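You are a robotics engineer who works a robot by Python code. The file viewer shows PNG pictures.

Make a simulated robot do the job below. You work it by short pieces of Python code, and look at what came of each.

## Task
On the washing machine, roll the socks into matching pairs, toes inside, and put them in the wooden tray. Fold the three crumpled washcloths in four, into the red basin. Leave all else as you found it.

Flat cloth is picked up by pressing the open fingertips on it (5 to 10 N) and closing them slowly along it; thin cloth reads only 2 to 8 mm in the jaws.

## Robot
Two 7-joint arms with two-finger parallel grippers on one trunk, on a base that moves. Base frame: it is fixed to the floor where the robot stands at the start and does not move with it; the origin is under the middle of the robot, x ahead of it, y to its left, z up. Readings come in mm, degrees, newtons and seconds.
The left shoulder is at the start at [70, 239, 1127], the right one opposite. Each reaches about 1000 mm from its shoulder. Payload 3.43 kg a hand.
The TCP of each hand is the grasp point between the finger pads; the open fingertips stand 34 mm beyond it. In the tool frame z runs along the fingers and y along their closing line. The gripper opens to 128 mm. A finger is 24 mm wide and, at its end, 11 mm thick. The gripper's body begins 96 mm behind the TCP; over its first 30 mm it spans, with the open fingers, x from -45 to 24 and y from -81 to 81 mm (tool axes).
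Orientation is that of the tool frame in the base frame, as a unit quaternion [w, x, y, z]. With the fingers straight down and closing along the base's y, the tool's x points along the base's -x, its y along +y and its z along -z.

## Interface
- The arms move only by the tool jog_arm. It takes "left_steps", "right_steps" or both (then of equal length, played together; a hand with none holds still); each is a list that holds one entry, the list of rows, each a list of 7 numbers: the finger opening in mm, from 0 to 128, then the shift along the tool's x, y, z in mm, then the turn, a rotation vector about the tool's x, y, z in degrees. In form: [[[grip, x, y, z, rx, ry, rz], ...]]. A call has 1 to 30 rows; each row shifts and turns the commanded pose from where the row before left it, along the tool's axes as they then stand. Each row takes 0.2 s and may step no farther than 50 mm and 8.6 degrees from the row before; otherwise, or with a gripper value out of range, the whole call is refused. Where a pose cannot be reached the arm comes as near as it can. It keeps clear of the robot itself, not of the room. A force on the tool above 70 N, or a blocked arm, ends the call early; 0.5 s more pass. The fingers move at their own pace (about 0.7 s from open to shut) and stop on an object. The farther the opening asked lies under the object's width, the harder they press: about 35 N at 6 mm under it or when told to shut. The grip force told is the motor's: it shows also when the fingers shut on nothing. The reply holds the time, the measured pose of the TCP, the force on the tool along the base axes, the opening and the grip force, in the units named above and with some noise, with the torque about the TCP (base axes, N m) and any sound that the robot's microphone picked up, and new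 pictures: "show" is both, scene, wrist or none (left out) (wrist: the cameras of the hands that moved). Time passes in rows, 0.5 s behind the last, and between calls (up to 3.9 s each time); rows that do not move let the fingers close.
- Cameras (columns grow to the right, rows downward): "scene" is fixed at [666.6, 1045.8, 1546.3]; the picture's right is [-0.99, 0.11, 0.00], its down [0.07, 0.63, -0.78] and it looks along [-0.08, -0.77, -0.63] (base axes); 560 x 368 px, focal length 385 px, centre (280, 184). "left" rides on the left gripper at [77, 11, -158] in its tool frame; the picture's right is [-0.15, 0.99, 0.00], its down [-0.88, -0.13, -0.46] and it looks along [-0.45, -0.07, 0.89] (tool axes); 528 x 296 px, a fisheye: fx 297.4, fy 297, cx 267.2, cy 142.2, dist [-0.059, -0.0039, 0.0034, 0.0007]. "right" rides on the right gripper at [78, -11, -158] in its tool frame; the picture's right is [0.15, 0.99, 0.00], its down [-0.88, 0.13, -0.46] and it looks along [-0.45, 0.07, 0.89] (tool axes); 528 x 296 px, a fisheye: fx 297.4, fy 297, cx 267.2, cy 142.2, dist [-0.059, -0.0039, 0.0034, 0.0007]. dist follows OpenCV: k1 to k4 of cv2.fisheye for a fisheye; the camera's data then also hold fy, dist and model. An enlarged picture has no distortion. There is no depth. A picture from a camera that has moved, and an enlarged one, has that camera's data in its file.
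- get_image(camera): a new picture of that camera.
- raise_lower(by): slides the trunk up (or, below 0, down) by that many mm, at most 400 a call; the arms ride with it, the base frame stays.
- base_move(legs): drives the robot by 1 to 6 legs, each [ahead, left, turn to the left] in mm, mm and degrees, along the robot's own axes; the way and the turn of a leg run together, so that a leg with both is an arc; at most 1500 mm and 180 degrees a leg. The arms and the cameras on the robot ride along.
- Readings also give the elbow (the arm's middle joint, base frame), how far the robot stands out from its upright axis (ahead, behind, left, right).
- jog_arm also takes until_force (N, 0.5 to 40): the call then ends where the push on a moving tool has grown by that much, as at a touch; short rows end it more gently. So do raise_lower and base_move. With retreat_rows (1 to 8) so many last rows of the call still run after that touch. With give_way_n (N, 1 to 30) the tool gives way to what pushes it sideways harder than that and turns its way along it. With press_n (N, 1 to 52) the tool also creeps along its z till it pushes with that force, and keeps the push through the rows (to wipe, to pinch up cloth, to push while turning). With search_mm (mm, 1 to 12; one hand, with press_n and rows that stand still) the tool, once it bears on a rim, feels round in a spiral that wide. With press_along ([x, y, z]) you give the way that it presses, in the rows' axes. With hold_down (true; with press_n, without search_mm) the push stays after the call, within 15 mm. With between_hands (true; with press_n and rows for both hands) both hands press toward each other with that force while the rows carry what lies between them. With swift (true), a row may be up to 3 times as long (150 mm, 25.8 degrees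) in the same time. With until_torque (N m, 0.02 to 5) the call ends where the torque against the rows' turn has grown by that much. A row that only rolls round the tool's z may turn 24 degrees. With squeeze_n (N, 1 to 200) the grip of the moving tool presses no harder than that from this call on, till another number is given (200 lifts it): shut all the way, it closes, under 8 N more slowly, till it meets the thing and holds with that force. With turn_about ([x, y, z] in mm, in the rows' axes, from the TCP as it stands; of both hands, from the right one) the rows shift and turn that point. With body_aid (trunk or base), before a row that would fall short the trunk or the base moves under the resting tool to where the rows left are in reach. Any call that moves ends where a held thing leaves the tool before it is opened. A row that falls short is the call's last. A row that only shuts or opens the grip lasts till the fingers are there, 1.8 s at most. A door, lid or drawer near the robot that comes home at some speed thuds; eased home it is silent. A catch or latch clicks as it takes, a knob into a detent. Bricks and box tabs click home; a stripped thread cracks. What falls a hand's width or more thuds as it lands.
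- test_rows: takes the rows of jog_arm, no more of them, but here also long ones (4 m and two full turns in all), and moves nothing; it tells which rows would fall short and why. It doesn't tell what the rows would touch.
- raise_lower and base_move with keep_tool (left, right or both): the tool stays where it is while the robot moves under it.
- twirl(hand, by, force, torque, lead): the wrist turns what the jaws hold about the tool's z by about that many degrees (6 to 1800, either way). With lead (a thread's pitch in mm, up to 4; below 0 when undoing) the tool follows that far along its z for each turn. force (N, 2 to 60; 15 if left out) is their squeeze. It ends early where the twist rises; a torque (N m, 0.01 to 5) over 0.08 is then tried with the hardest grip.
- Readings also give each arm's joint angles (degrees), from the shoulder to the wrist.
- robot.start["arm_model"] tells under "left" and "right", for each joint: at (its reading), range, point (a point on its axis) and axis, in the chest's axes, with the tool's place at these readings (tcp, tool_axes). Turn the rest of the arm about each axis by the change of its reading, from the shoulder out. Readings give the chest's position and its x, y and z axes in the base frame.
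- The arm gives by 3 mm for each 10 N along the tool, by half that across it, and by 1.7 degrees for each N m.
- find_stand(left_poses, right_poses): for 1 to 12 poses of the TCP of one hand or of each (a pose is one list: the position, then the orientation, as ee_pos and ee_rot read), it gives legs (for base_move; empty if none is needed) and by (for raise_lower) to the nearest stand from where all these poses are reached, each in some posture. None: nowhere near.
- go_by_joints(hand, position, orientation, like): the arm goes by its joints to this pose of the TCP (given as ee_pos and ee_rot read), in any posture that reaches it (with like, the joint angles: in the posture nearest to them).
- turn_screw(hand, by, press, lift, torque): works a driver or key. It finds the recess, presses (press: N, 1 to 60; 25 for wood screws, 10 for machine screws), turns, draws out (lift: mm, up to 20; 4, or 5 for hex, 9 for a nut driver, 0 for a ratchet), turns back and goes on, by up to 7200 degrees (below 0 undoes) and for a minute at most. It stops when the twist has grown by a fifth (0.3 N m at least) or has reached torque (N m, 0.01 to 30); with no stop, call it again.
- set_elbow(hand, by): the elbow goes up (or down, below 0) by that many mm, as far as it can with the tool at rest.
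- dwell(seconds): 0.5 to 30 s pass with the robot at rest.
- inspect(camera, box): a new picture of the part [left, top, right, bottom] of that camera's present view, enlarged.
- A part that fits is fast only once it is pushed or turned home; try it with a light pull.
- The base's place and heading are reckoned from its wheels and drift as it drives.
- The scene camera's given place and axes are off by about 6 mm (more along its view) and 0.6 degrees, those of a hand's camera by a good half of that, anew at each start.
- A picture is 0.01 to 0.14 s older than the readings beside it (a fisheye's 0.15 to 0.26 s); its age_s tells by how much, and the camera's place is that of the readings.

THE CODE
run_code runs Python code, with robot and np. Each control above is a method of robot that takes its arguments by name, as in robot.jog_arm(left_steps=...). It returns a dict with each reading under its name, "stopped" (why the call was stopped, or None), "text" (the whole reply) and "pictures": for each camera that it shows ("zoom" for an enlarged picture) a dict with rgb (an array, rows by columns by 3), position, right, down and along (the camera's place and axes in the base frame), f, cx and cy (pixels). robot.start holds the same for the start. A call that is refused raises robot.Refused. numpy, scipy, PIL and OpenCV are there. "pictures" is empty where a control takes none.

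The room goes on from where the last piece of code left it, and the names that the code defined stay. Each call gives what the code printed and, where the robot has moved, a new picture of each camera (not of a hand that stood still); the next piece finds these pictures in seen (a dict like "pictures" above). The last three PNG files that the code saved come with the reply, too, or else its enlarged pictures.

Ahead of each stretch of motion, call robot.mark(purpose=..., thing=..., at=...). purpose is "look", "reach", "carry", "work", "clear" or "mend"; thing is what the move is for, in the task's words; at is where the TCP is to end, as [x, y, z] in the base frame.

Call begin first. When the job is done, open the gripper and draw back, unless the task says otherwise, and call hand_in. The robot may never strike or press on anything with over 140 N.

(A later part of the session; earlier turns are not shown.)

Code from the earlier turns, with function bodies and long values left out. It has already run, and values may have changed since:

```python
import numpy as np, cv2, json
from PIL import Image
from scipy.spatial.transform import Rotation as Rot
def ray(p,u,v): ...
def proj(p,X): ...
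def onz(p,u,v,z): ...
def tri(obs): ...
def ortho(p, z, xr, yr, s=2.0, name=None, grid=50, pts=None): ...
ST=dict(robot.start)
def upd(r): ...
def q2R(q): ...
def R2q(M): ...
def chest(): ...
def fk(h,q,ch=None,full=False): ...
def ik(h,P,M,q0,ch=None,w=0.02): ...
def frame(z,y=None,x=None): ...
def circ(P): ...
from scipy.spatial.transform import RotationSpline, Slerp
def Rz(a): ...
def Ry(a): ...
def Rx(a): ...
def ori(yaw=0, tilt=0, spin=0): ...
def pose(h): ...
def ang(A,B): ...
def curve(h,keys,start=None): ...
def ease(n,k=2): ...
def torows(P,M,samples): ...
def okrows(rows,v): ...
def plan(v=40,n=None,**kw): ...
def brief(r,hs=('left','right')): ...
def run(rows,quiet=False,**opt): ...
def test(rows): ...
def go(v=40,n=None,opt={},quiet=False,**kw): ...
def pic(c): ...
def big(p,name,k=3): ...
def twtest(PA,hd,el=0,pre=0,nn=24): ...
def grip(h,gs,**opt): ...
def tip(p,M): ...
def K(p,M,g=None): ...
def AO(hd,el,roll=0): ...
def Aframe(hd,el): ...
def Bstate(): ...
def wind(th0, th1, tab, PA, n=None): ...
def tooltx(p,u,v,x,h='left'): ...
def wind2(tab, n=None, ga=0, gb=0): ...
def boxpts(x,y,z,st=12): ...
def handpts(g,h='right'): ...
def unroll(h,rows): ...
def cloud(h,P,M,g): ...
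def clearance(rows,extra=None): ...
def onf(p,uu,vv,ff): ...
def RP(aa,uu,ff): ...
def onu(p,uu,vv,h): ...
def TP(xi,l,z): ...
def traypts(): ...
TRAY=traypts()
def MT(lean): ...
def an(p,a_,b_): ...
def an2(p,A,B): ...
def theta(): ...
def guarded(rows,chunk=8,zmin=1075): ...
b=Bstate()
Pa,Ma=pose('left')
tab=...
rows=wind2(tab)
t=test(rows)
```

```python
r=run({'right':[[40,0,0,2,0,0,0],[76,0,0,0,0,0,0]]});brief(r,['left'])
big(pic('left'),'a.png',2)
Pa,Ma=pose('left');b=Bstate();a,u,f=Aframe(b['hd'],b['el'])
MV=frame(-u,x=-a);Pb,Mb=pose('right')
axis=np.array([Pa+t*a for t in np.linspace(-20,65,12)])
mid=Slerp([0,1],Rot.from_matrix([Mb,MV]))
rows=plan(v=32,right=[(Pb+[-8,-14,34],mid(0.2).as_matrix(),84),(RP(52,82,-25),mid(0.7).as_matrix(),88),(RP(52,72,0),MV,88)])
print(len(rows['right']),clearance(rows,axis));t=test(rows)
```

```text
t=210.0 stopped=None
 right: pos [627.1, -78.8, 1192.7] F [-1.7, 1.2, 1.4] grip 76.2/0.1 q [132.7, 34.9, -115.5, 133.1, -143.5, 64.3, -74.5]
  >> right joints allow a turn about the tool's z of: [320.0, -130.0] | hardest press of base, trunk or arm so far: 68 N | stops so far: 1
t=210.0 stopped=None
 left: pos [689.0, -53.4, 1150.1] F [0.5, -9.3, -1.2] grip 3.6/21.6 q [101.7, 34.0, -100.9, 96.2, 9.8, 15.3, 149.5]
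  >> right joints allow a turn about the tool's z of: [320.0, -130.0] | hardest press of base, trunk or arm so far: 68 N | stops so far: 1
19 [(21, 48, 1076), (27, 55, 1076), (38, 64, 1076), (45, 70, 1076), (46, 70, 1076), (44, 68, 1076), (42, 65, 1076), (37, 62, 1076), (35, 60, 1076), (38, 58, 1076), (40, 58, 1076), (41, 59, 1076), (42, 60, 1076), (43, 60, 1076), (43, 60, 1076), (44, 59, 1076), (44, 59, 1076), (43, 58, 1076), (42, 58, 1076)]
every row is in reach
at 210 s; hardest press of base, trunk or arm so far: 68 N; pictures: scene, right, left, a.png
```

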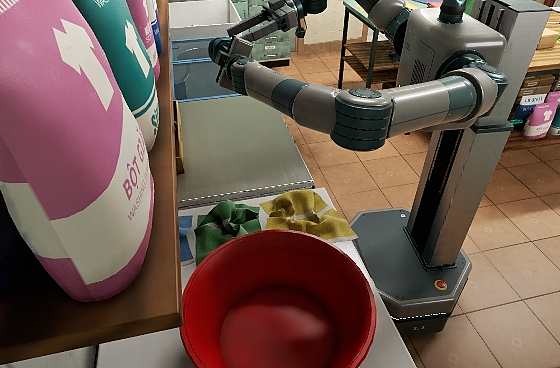

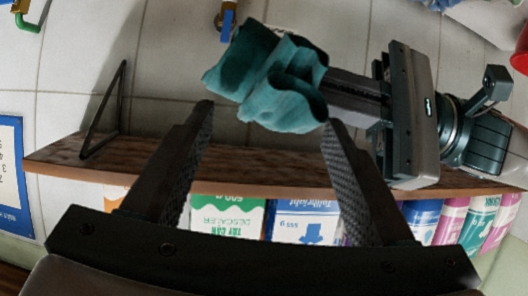

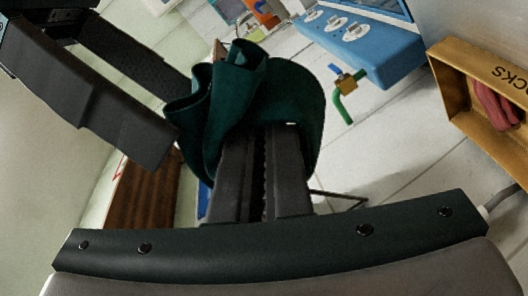

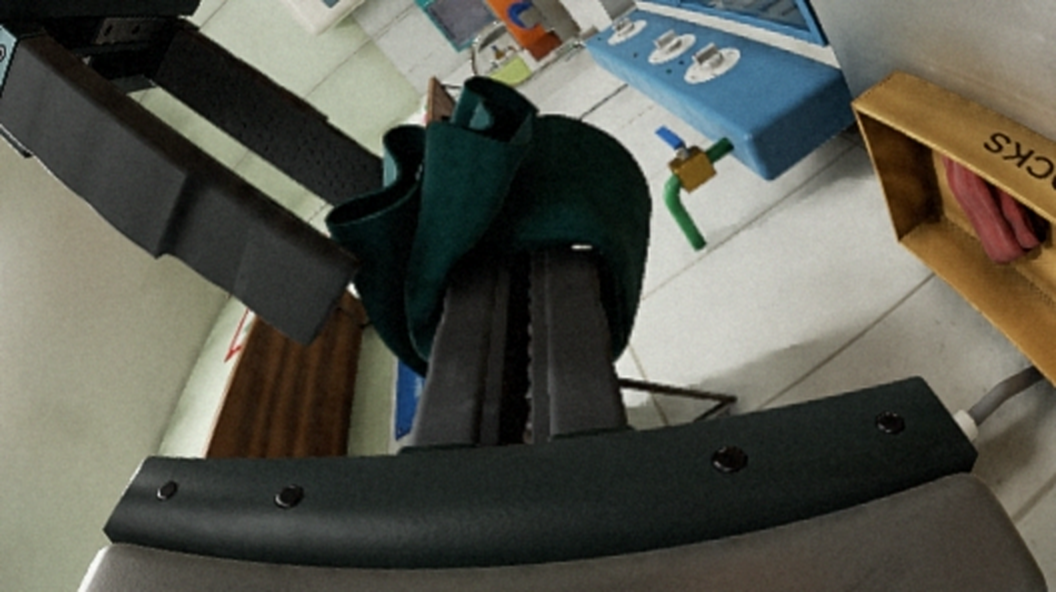

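```python
robot.mark(purpose='reach',thing='teal roll',at=list(RP(52,72,0)))
r=run(rows);print(ST['right_elbow'])
pr=pic('right');big(pr,'a.png',2);big(pic('left'),'b.png',2)
z2=robot.inspect(camera='right',box=[170,0,350,160])['pictures']['zoom'];Image.fromarray(z2['rgb']).save('c.png')
for aa,uu in ((0,12),(34,0),(34,20),(60,0),(60,20)): print(aa,uu,proj(z2,Pa+aa*a+uu*u).round())
```

```text
t=214.2 stopped=None
 right: pos [703.5, -109.0, 1217.7] F [0.1, 0.1, -0.3] grip 87.1/0.1 q [124.4, 12.2, -108.7, 50.7, -53.0, 101.6, -66.2]
  >> right joints allow a turn about the tool's z of: [250.0, -110.0] | hardest press of base, trunk or arm so far: 68 N | stops so far: 1
[427.0, -300.0, 1361.0]
0 12 [312. 176.]
34 0 [293. 286.]
34 20 [293. 304.]
60 0 [280. 364.]
60 20 [280. 388.]
at 214 s; hardest press of base, trunk or arm so far: 68 N; pictures: scene, right, a.png, b.png, c.png
```

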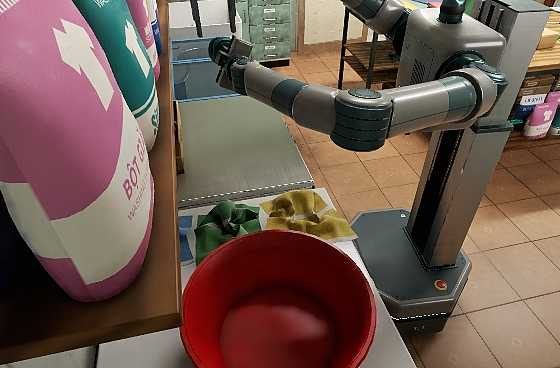

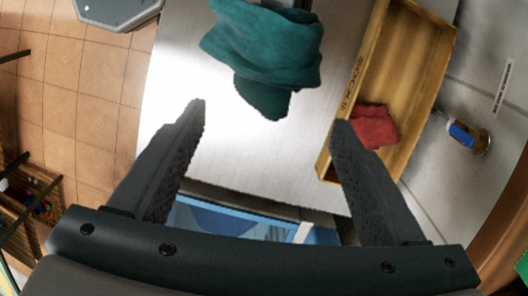

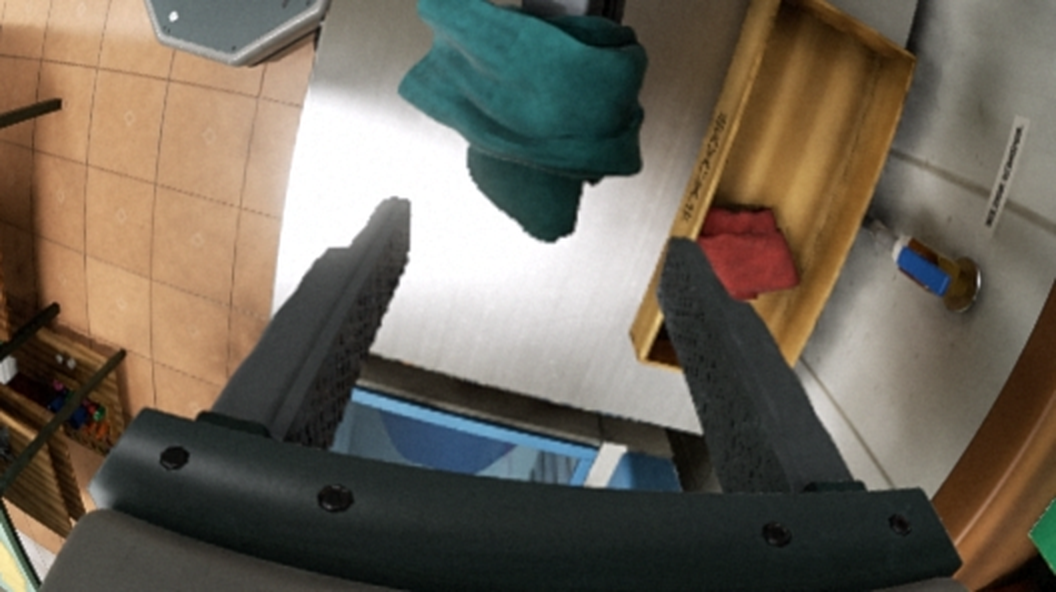

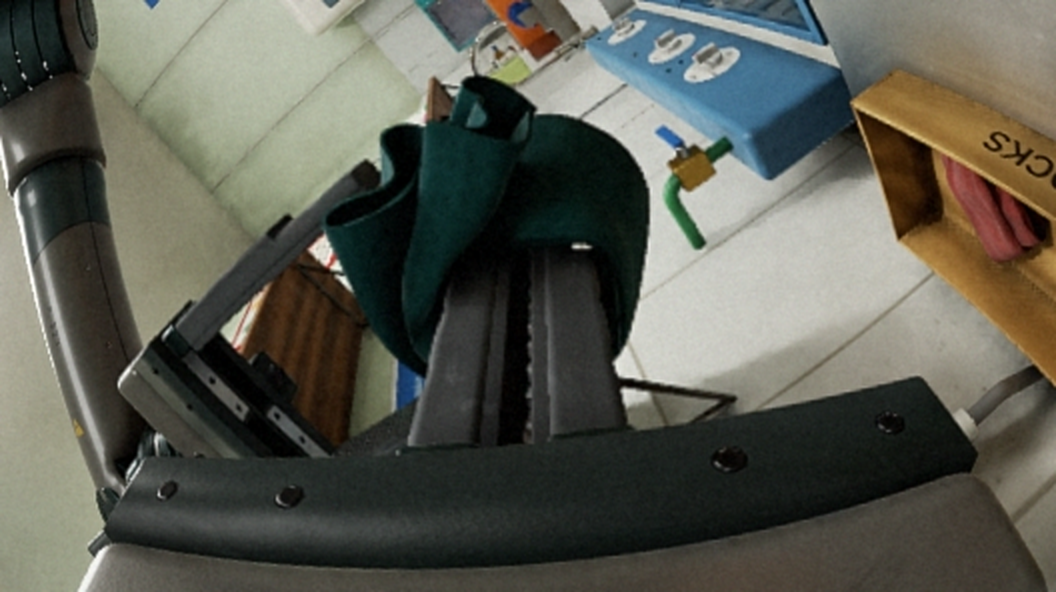

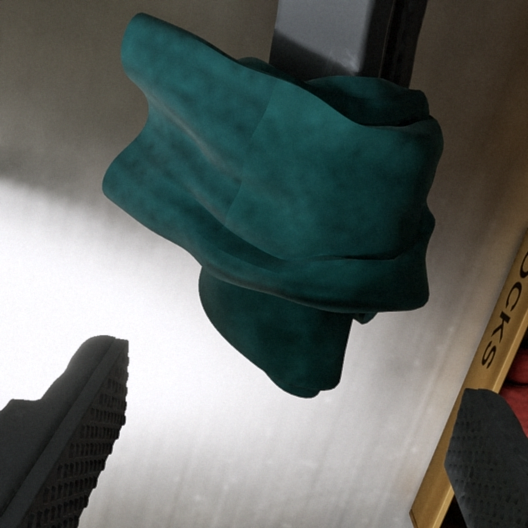

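```python
robot.mark(purpose='reach',thing='teal roll',at=list(RP(50,2,0)))
rows=plan(v=12,right=[(RP(50,2,0),MV,80)]);n=len(rows['right'])
rows['left']=[[0,0,0,0,0,0,float(x)] for x in np.diff(np.r_[0,ease(n)])*60]
print(clearance(rows));t=test(rows)
if 'every row' in t['text']:
    r=run(rows);print(ST['left_elbow'])
    big(pic('right'),'a.png',2)
    r=run({'right':[[40,0,0,0.05,0,0,0],[0,0,0,0,0,0,0]]},squeeze_n=25)
    big(pic('right'),'b.png',2);big(pic('left'),'c.png',2)
```

```text
[(41, None, 1077), (35, None, 1072), (27, None, 1063), (26, None, 1058), (27, None, 1057), (28, None, 1059), (28, None, 1061)]
every row is in reach
t=216.2 stopped=None
 right: pos [701.3, -101.8, 1147.3] F [-0.5, 0.0, 1.1] grip 80.2/0.0 q [121.4, 15.7, -110.2, 62.1, -54.3, 92.8, -61.2]
 left: pos [689.0, -52.7, 1150.2] F [0.7, -8.8, -0.9] grip 4.0/21.2 q [95.9, 34.7, -92.1, 96.5, -15.6, 15.4, 111.8]
  >> left joints allow a turn about the tool's z of: [330.0, -130.0] | right joints allow a turn about the tool's z of: [250.0, -110.0] | hardest press of base, trunk or arm so far: 68 N | stops so far: 1
[439.0, 456.0, 1166.0]
t=219.9 stopped=None
 right: pos [701.0, -103.0, 1146.8] F [-2.7, -2.1, 0.3] grip 6.9/20.7 q [121.3, 16.0, -110.1, 62.4, -54.5, 92.7, -60.8]
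  >> right joints allow a turn about the tool's z of: [250.0, -110.0] | hardest press of base, trunk or arm so far: 68 N | stops so far: 1
at 220 s; hardest press of base, trunk or arm so far: 68 N; pictures: scene, right, left, a.png, b.png, c.png
```

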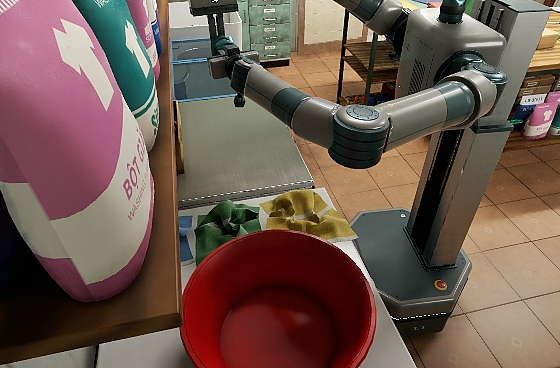

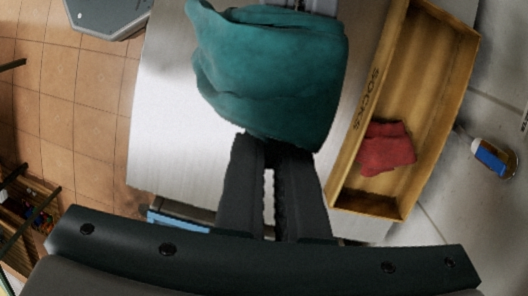

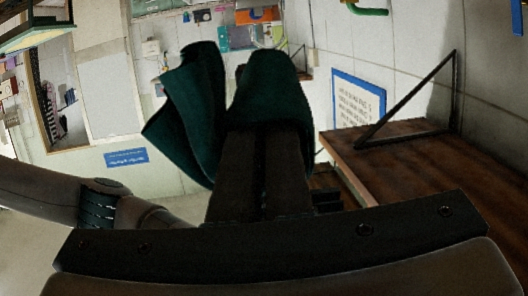

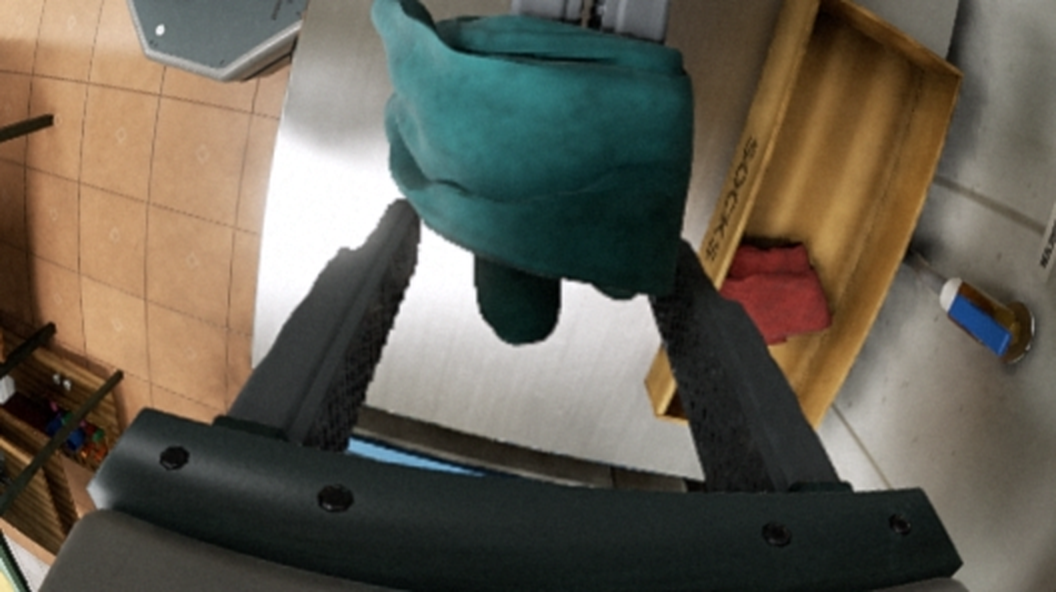

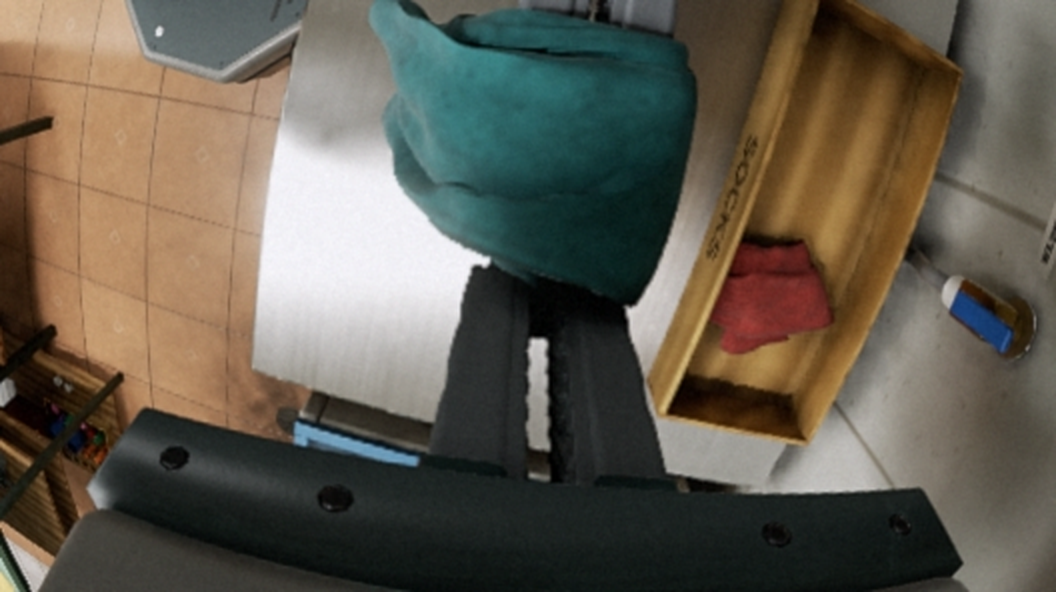

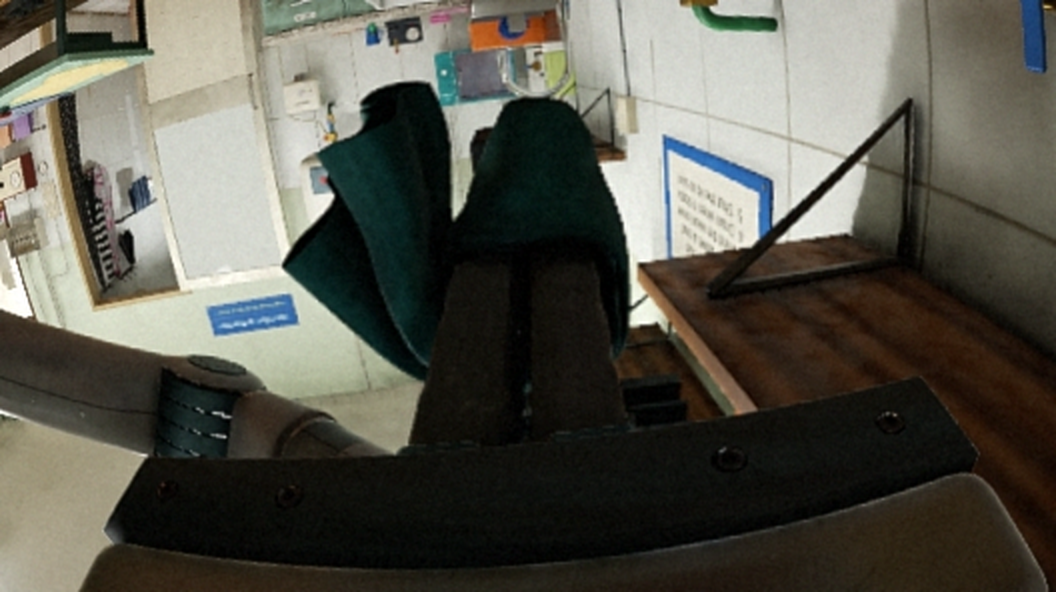

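```python
robot.mark(purpose='clear',thing='left fingers out of the teal roll',at=list(RP(-30,0,0)))
r=run({'left':[[8,0,0,0,0,0,0]]+[[8,0,0,-s,0,0,0] for s in(4,6,7,7,6)]});brief(r,['right'])
big(pic('right'),'b.png',2);big(pic('left'),'c.png',2)
```

```text
t=221.8 stopped=None
 left: pos [681.3, -24.1, 1152.8] F [1.3, -10.1, -0.7] grip 7.3/0.1 q [96.5, 38.4, -92.4, 98.9, -15.4, 16.4, 111.5]
  >> left joints allow a turn about the tool's z of: [330.0, -130.0] | hardest press of base, trunk or arm so far: 68 N | stops so far: 1
t=221.8 stopped=None
 right: pos [701.4, -101.8, 1146.8] F [-0.7, 2.0, 0.1] grip 6.3/19.0 q [121.3, 15.8, -110.1, 62.2, -54.4, 92.7, -60.8]
  >> left joints allow a turn about the tool's z of: [330.0, -130.0] | hardest press of base, trunk or arm so far: 68 N | stops so far: 1
at 222 s; hardest press of base, trunk or arm so far: 68 N; pictures: scene, left, b.png, c.png
```

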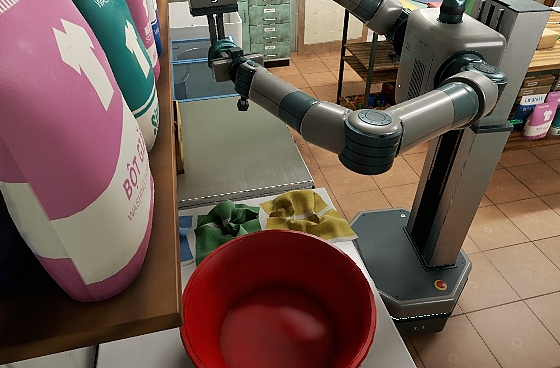

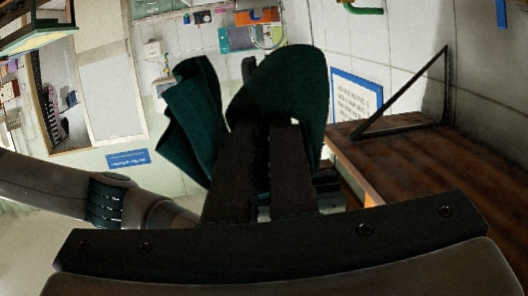

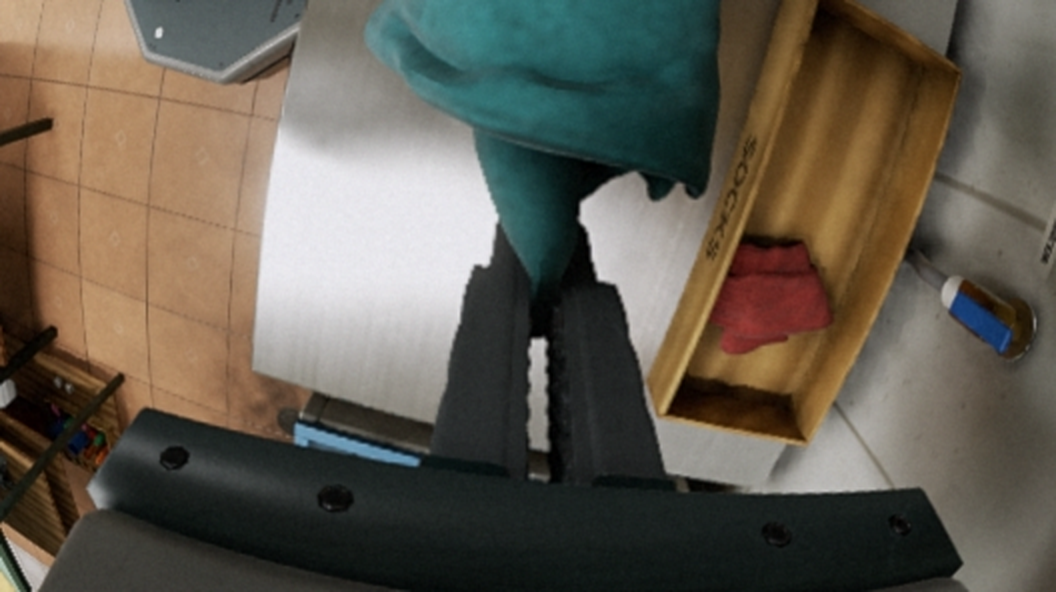

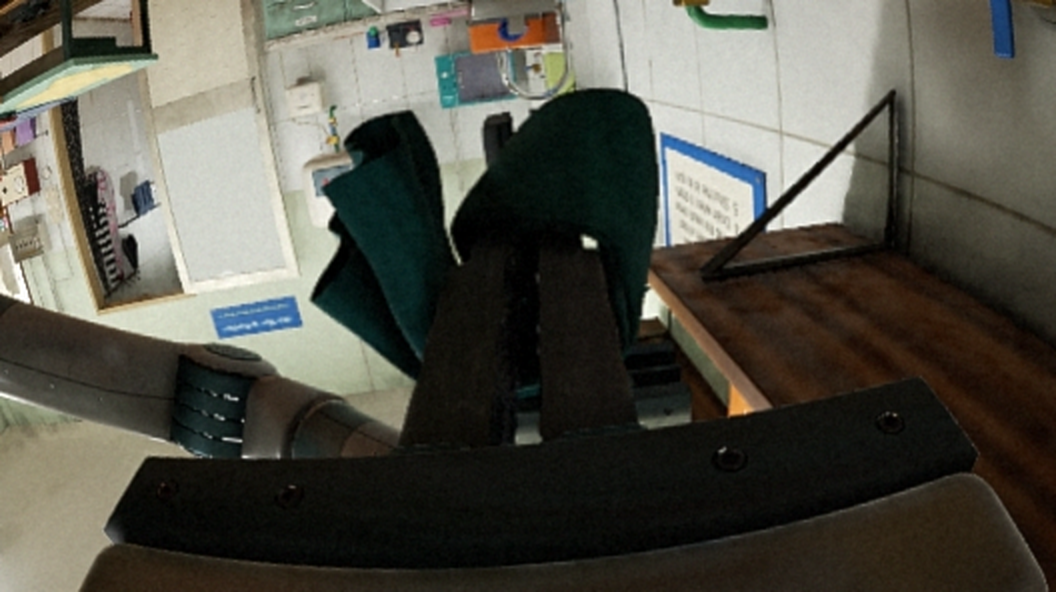

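```python
Pa,Ma=pose('left');Pb,Mb=pose('right')
Ct=Pb.copy()
def tipboth(angle,adv,shift=(0,0,0),ga=8,n=8):
    Pa,Ma=pose('left');Pb,Mb=pose('right');sa=[];sb=[]
    for w in ease(n):
        Rr=Rot.from_rotvec(f*np.radians(angle*w)).as_matrix();s=np.array(shift)*w
        sa.append((Ct+s+Rr@(Pa+adv*w*Ma[:,2]-Ct),Rr@Ma,ga));sb.append((Ct+s+Rr@(Pb-Ct),Rr@Mb,0))
    return {'left':torows(Pa,Ma,sa),'right':torows(Pb,Mb,sb)},sa[-1],sb[-1]
rows,ea,eb=tipboth(48,10,(0,0,-30),n=10);print(ea[0].round(),ea[1][:,2].round(2),eb[1][:,2].round(2),okrows(rows['left'],40));t=test(rows)
print(ik('left',ea[0],ea[1],ST['left_joint angles']))
if 'every row' in t['text'] and ea[1][2,2]<-0.6:
    robot.mark(purpose='mend',thing='teal roll, legs slid over the feet',at=list(ea[0]))
    guarded(rows,chunk=10)
    big(pic('right'),'b.png',2);big(pic('left'),'c.png',2)
    z1=robot.inspect(camera='scene',box=[180,10,280,100])['pictures']['zoom'];Image.fromarray(z1['rgb']).save('a.png')
```

```text
[ 690.  -60. 1172.] [ 0.15 -0.58 -0.8 ] [-0.19  0.78 -0.6 ] True
every row is in reach
(array([ 128.8,   13.1, -122.1,   74.9,  -26.9,   51.1,  145. ]), 0.0)
10 [402.0, 306.0, 1394.0] [131.1, 12.5, -125.5, 75.8, -22.1, 50.0, 141.9] [0.0, -3.9, -1.0] [0.4, 1.7, 1.2]
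at 225 s; hardest press of base, trunk or arm so far: 68 N; pictures: scene, right, left, b.png, c.png, a.png
```

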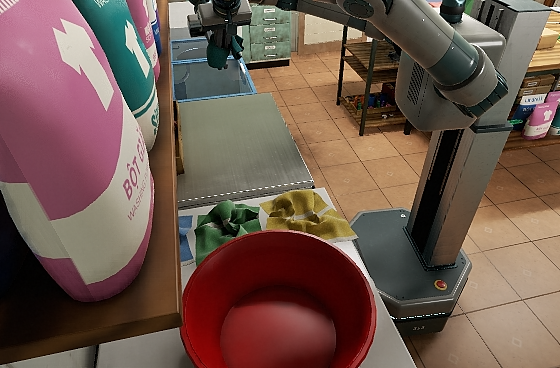

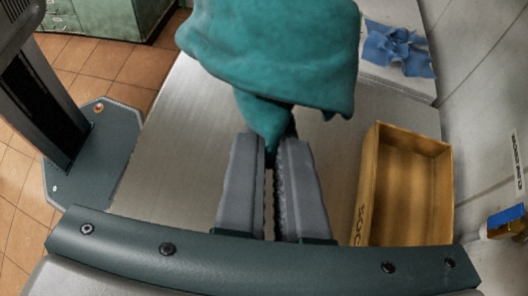

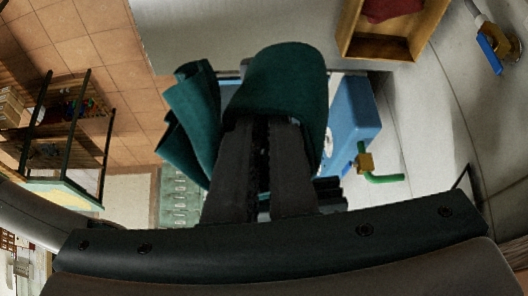

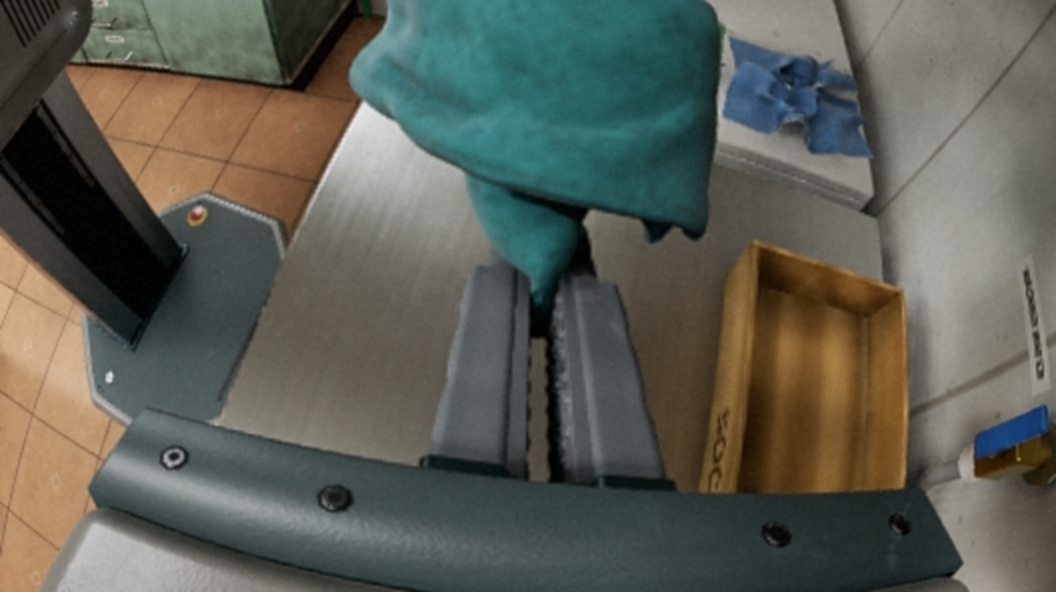

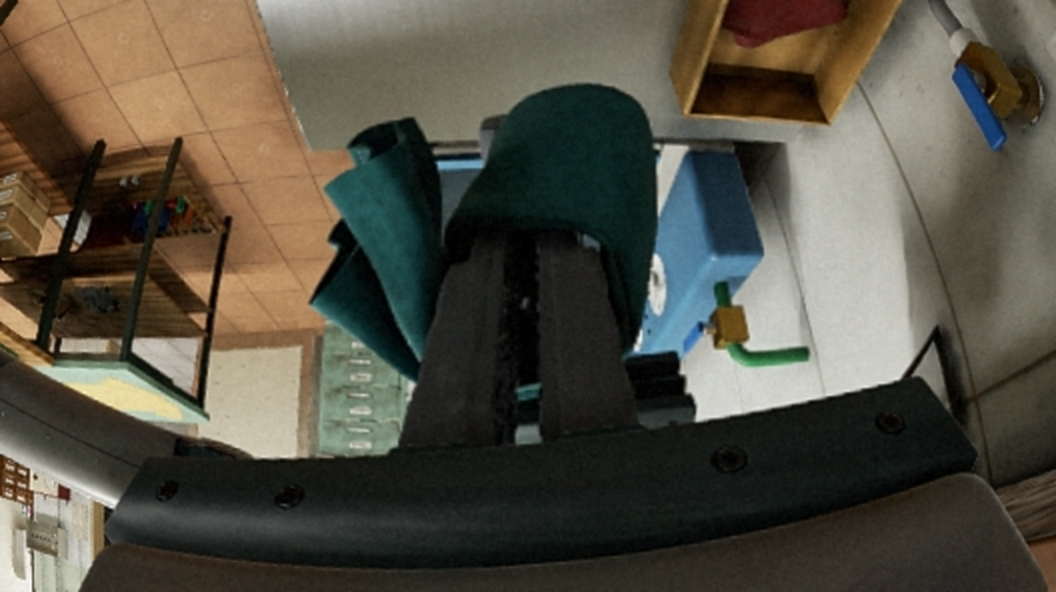

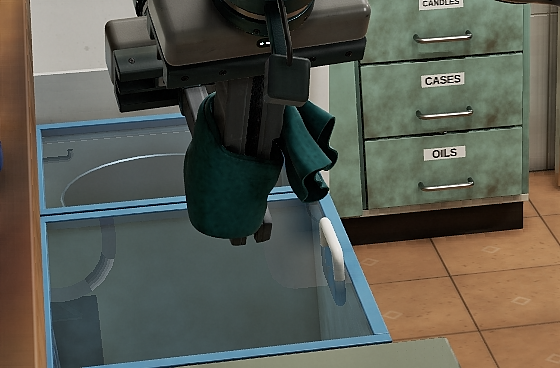

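```python
Ct=pose('right')[0].copy()
rows,ea,eb=tipboth(27,0,(-10,10,-40),n=6);print(ea[0].round(),ea[1][:,2].round(2),eb[1][:,2].round(2),okrows(rows['left'],40));t=test(rows)
if 'every row' in t['text']:
    robot.mark(purpose='mend',thing='teal roll, legs slid over the feet',at=list(ea[0]))
    guarded(rows,chunk=10);print(ST['right_elbow'],ST['right_joint angles'])
    big(pic('right'),'b.png',2);big(pic('left'),'c.png',2)
    z1=robot.inspect(camera='scene',box=[190,30,280,110])['pictures']['zoom'];Image.fromarray(z1['rgb']).save('a.png')
```

```text
[ 687.  -80. 1146.] [ 0.04 -0.17 -0.98] [-0.24  0.96 -0.17] True
every row is in reach
10 [412.0, 179.0, 1382.0] [129.2, -4.7, -129.5, 55.5, -28.8, 76.9, 147.5] [0.2, -1.1, -0.1] [0.9, 3.6, 1.9]
[436.0, -463.0, 1107.0] [85.9, 35.6, -82.9, 67.2, -16.3, 73.3, -84.2]
at 228 s; hardest press of base, trunk or arm so far: 68 N; pictures: scene, right, left, b.png, c.png, a.png
```

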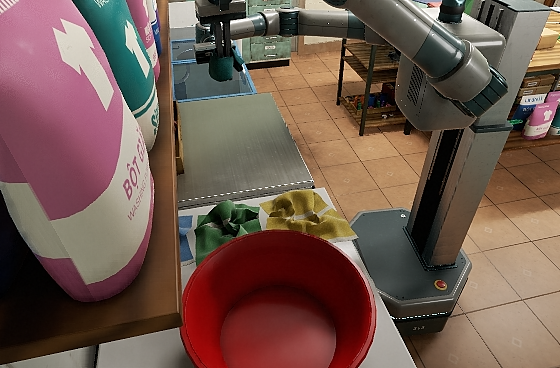

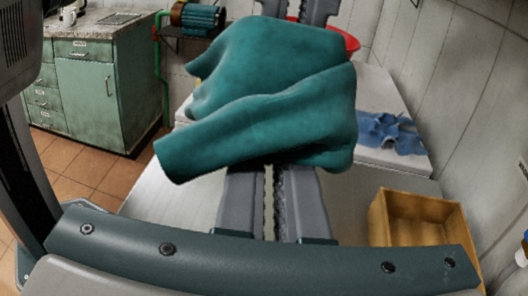

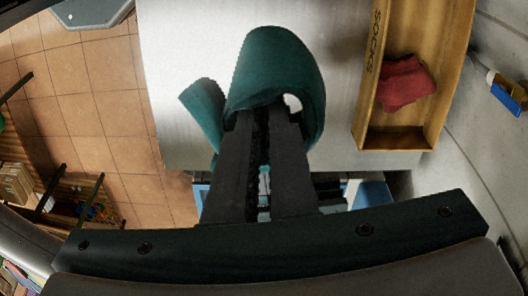

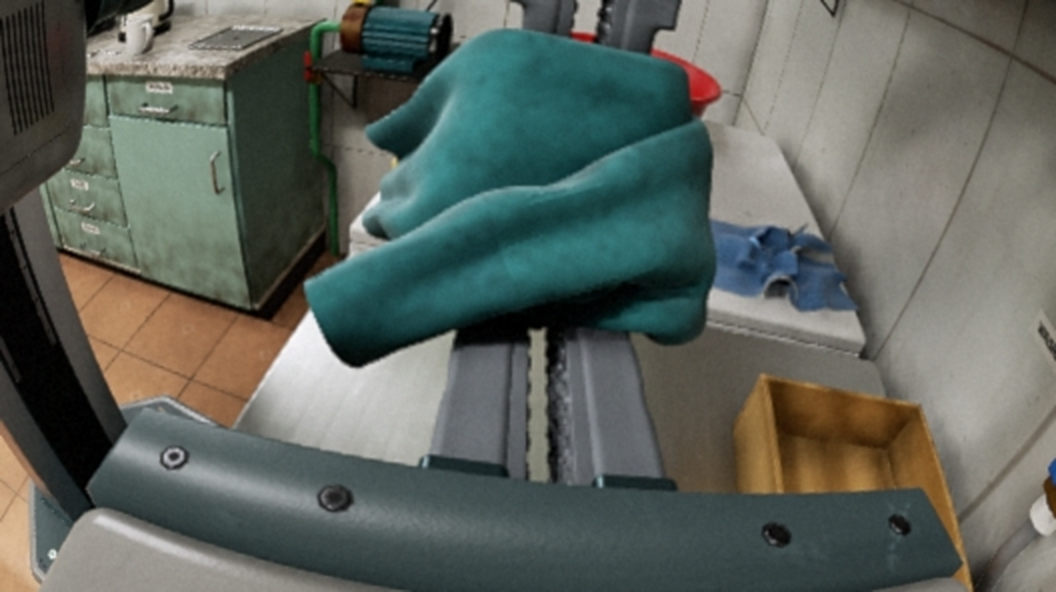

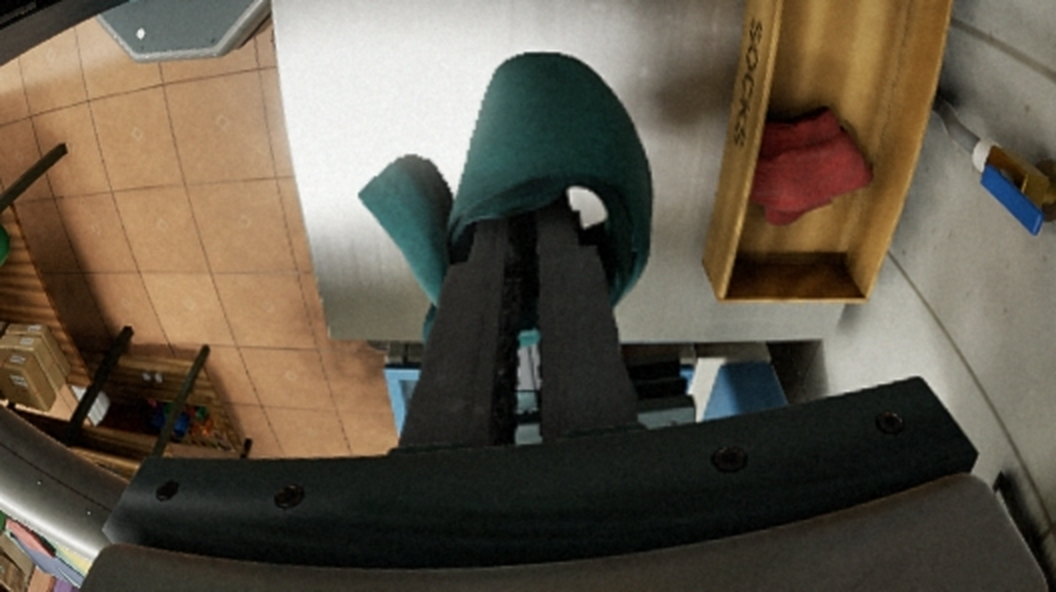

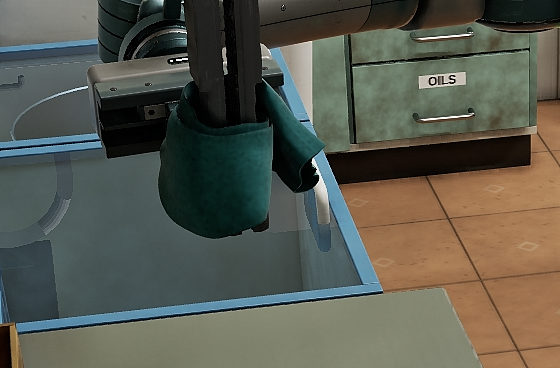

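```python
Pa,Ma=pose('left')
robot.mark(purpose='clear',thing='left fingers out of the teal roll',at=list(Pa-70*Ma[:,2]))
r=run({'left':[[8,0,0,-s,0,0,0] for s in(5,10,14,16,15,10)]});brief(r,['right'])
big(pic('right'),'b.png',2)
z2=robot.inspect(camera='left',box=[160,20,360,200])['pictures']['zoom'];Image.fromarray(z2['rgb']).save('c.png')
z1=robot.inspect(camera='scene',box=[195,35,265,95])['pictures']['zoom'];Image.fromarray(z1['rgb']).save('a.png')
```

```text
t=229.6 stopped=None
 left: pos [685.1, -67.7, 1215.2] F [-0.4, -1.3, -0.9] grip 7.3/0.0 q [131.4, -5.5, -127.7, 46.3, -27.7, 86.8, 145.1]
  >> left joints allow a turn about the tool's z of: [330.0, -30.0] | hardest press of base, trunk or arm so far: 68 N | stops so far: 1
t=229.6 stopped=None
 right: pos [691.3, -92.1, 1077.1] F [0.7, 3.5, 1.8] grip 6.3/18.6 q [85.9, 35.6, -82.9, 67.2, -16.4, 73.3, -84.2]
  >> left joints allow a turn about the tool's z of: [330.0, -30.0] | hardest press of base, trunk or arm so far: 68 N | stops so far: 1
at 230 s; hardest press of base, trunk or arm so far: 68 N; pictures: scene, left, b.png, c.png, a.png
```

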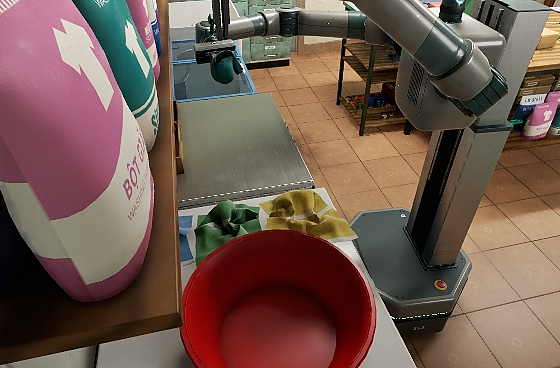

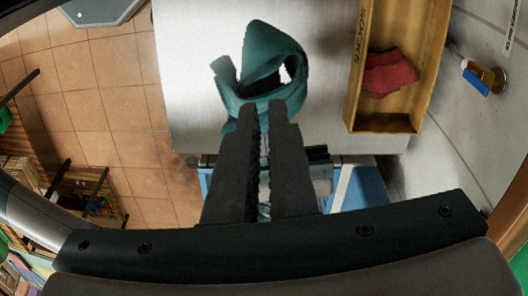

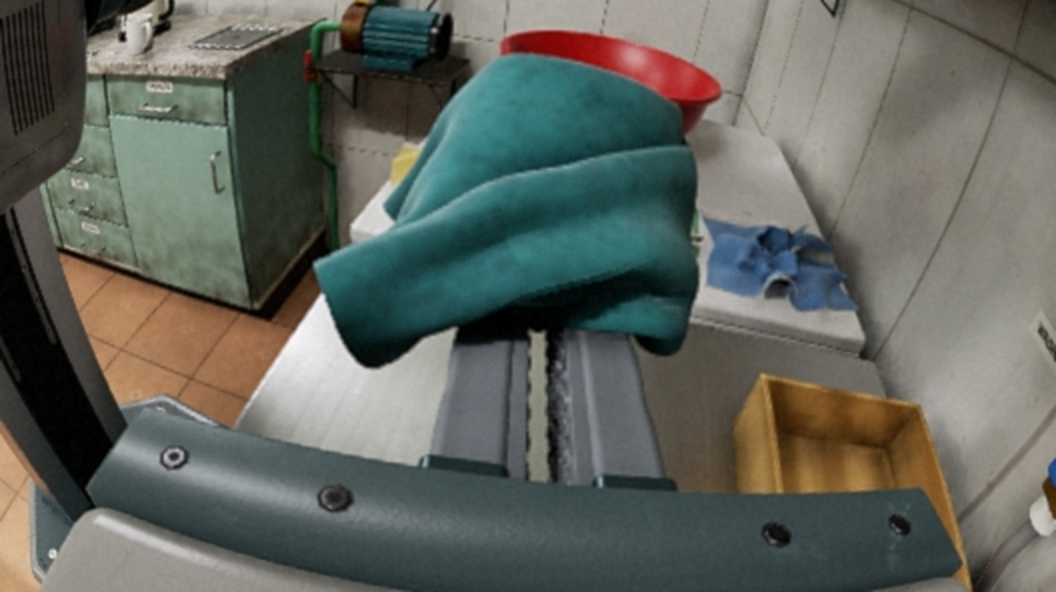

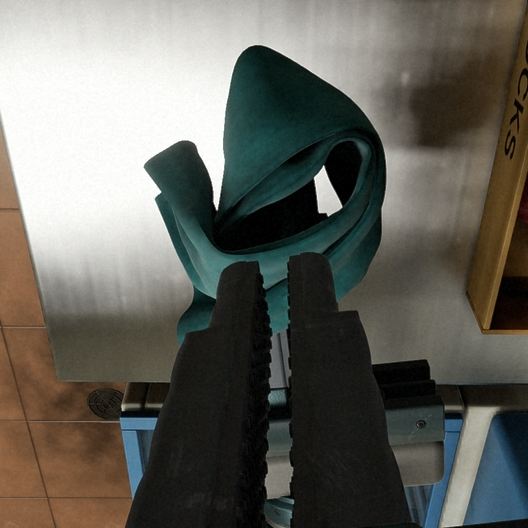

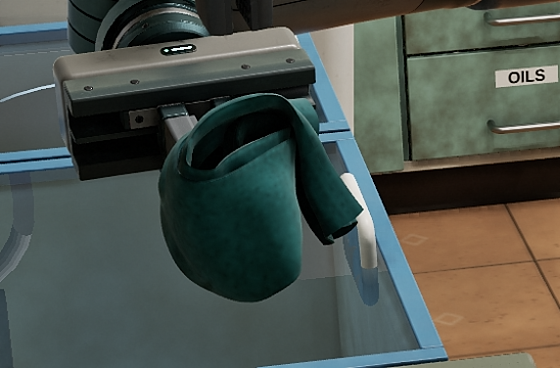

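```python
Pa,Ma=pose('left');Pb,Mb=pose('right')
mid=Slerp([0,1],Rot.from_matrix([Mb,MT(45)]))
rows=plan(v=26,right=[([735,-85,1050],mid(0.4).as_matrix()),(TP(-25,145,1020),mid(0.85).as_matrix()),(TP(55,138,985),MT(45)),(TP(88,135,945),MT(46))],left=[([640,60,1200],Ma,40),([600,200,1130],Ma,70)])
print(len(rows['right']),clearance(rows,TRAY));t=test(rows)
print(np.round(Ma,2))
```

```text
21 [(96, 152, 1041), (101, 157, 1044), (109, 166, 1045), (118, 173, 1039), (128, 179, 1032), (139, 168, 1026), (139, 157, 1020), (138, 147, 1015), (136, 136, 1010), (134, 125, 1006), (131, 115, 1002), (128, 105, 998), (125, 93, 994), (124, 81, 990), (126, 71, 985), (132, 64, 977), (140, 67, 967), (155, 71, 955), (176, 62, 937), (192, 44, 921), (199, 35, 913)]
every row is in reach
[[-0.26  0.96  0.04]
 [ 0.95  0.26 -0.17]
 [-0.17 -0.01 -0.98]]
at 230 s; hardest press of base, trunk or arm so far: 68 N; pictures: scene
```

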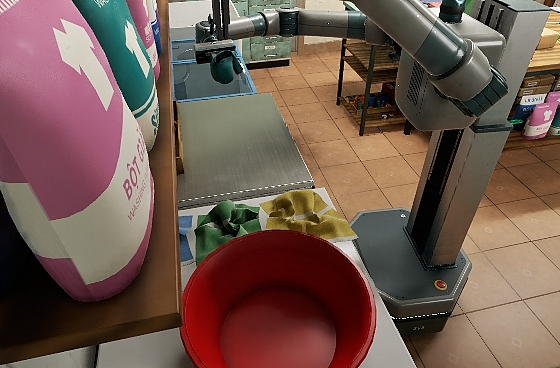

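```python
ML=ori(8,0,270)
rows=plan(v=26,right=[([735,-85,1050],mid(0.4).as_matrix()),(TP(-25,145,1020),mid(0.85).as_matrix()),(TP(55,138,985),MT(45)),(TP(88,135,945),MT(46))],left=[([640,80,1200],Ma,40),([590,290,1140],ML,70)])
print(len(rows['right']),min(c[0] for c in clearance(rows)));t=test(rows)
if 'every row' in t['text']:
    robot.mark(purpose='carry',thing='teal roll to the wooden tray',at=list(TP(66,135,897)))
    r=run(rows);print(ST['left_elbow'])
    big(pic('right'),'a.png',2);big(pic('left'),'b.png',2)
```

```text
21 96
every row is in reach
t=235.5 stopped=None
 right: pos [947.5, -24.5, 944.0] F [-0.8, 1.0, 0.9] grip 6.3/18.2 q [100.4, 0.7, -124.7, 45.6, -94.1, 38.7, -36.8]
 left: pos [588.4, 290.1, 1138.8] F [0.4, -0.3, -0.1] grip 70.3/0.0 q [138.6, 39.9, -126.1, 94.6, -55.4, 87.1, 140.4]
  >> left joints allow a turn about the tool's z of: [320.0, -40.0] | right joints allow a turn about the tool's z of: [210.0, -130.0] | hardest press of base, trunk or arm so far: 68 N | stops so far: 1
[313.0, 494.0, 1375.0]
at 236 s; hardest press of base, trunk or arm so far: 68 N; pictures: scene, right, left, a.png, b.png
```

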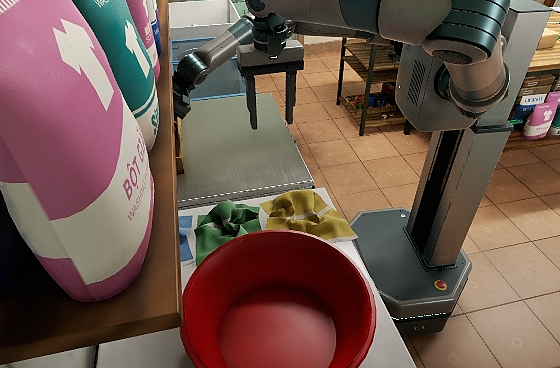

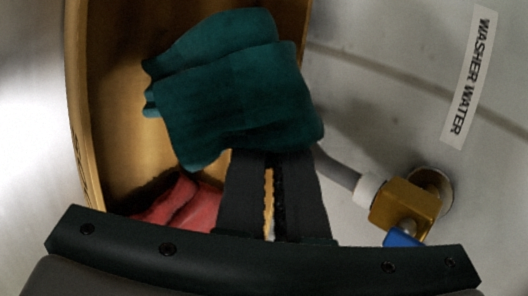

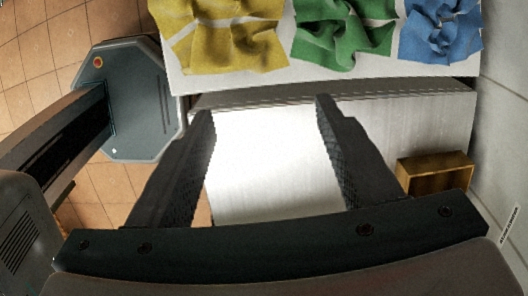

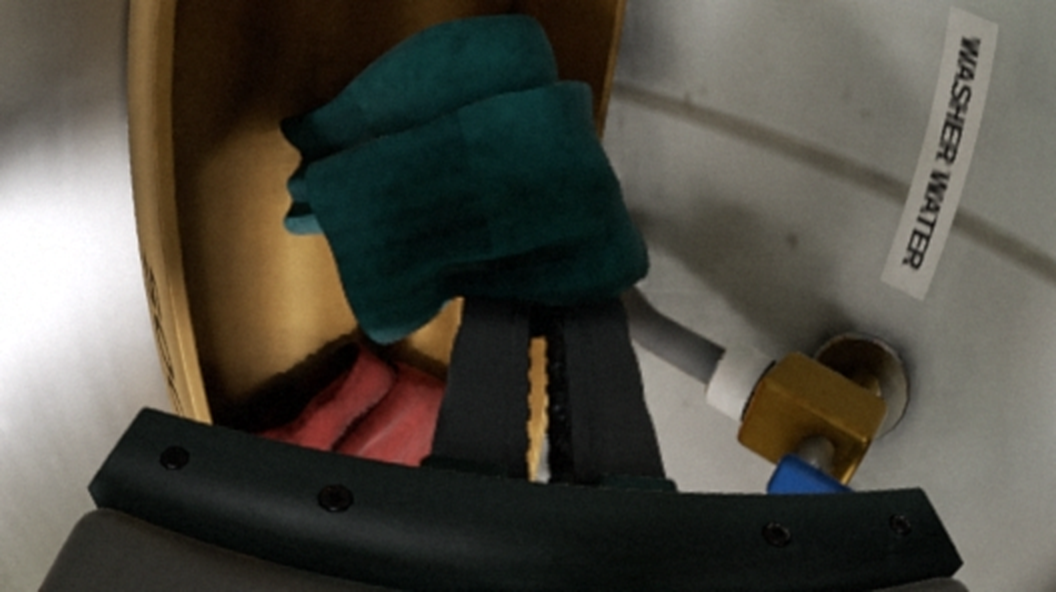

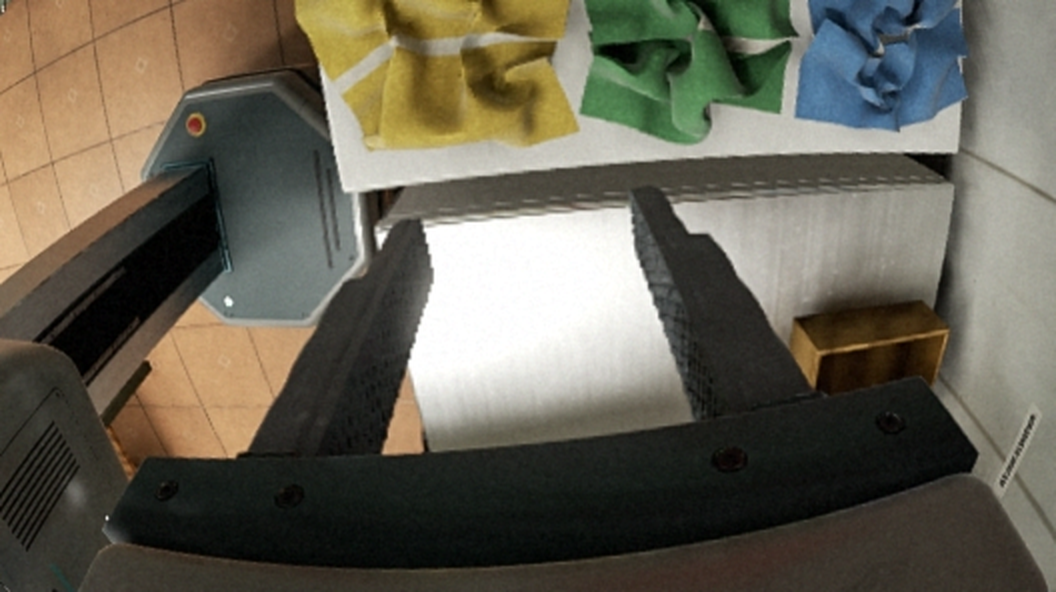

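```python
r=go(v=9,right=[(TP(102,135,922),MT(48)),(TP(92,135,903),MT(48)),(TP(66,135,894),MT(48))],opt=dict(until_force=3.5))
big(pic('right'),'a.png',2)
```

```text
t=239.7 stopped=None
 right: pos [926.0, -28.3, 895.0] F [-0.6, 0.6, 0.6] grip 6.3/18.2 q [97.3, 4.7, -122.5, 55.8, -113.2, 38.5, -20.5]
  >> right joints allow a turn about the tool's z of: [230.0, -150.0] | hardest press of base, trunk or arm so far: 68 N | stops so far: 1
at 240 s; hardest press of base, trunk or arm so far: 68 N; pictures: scene, right, a.png
```

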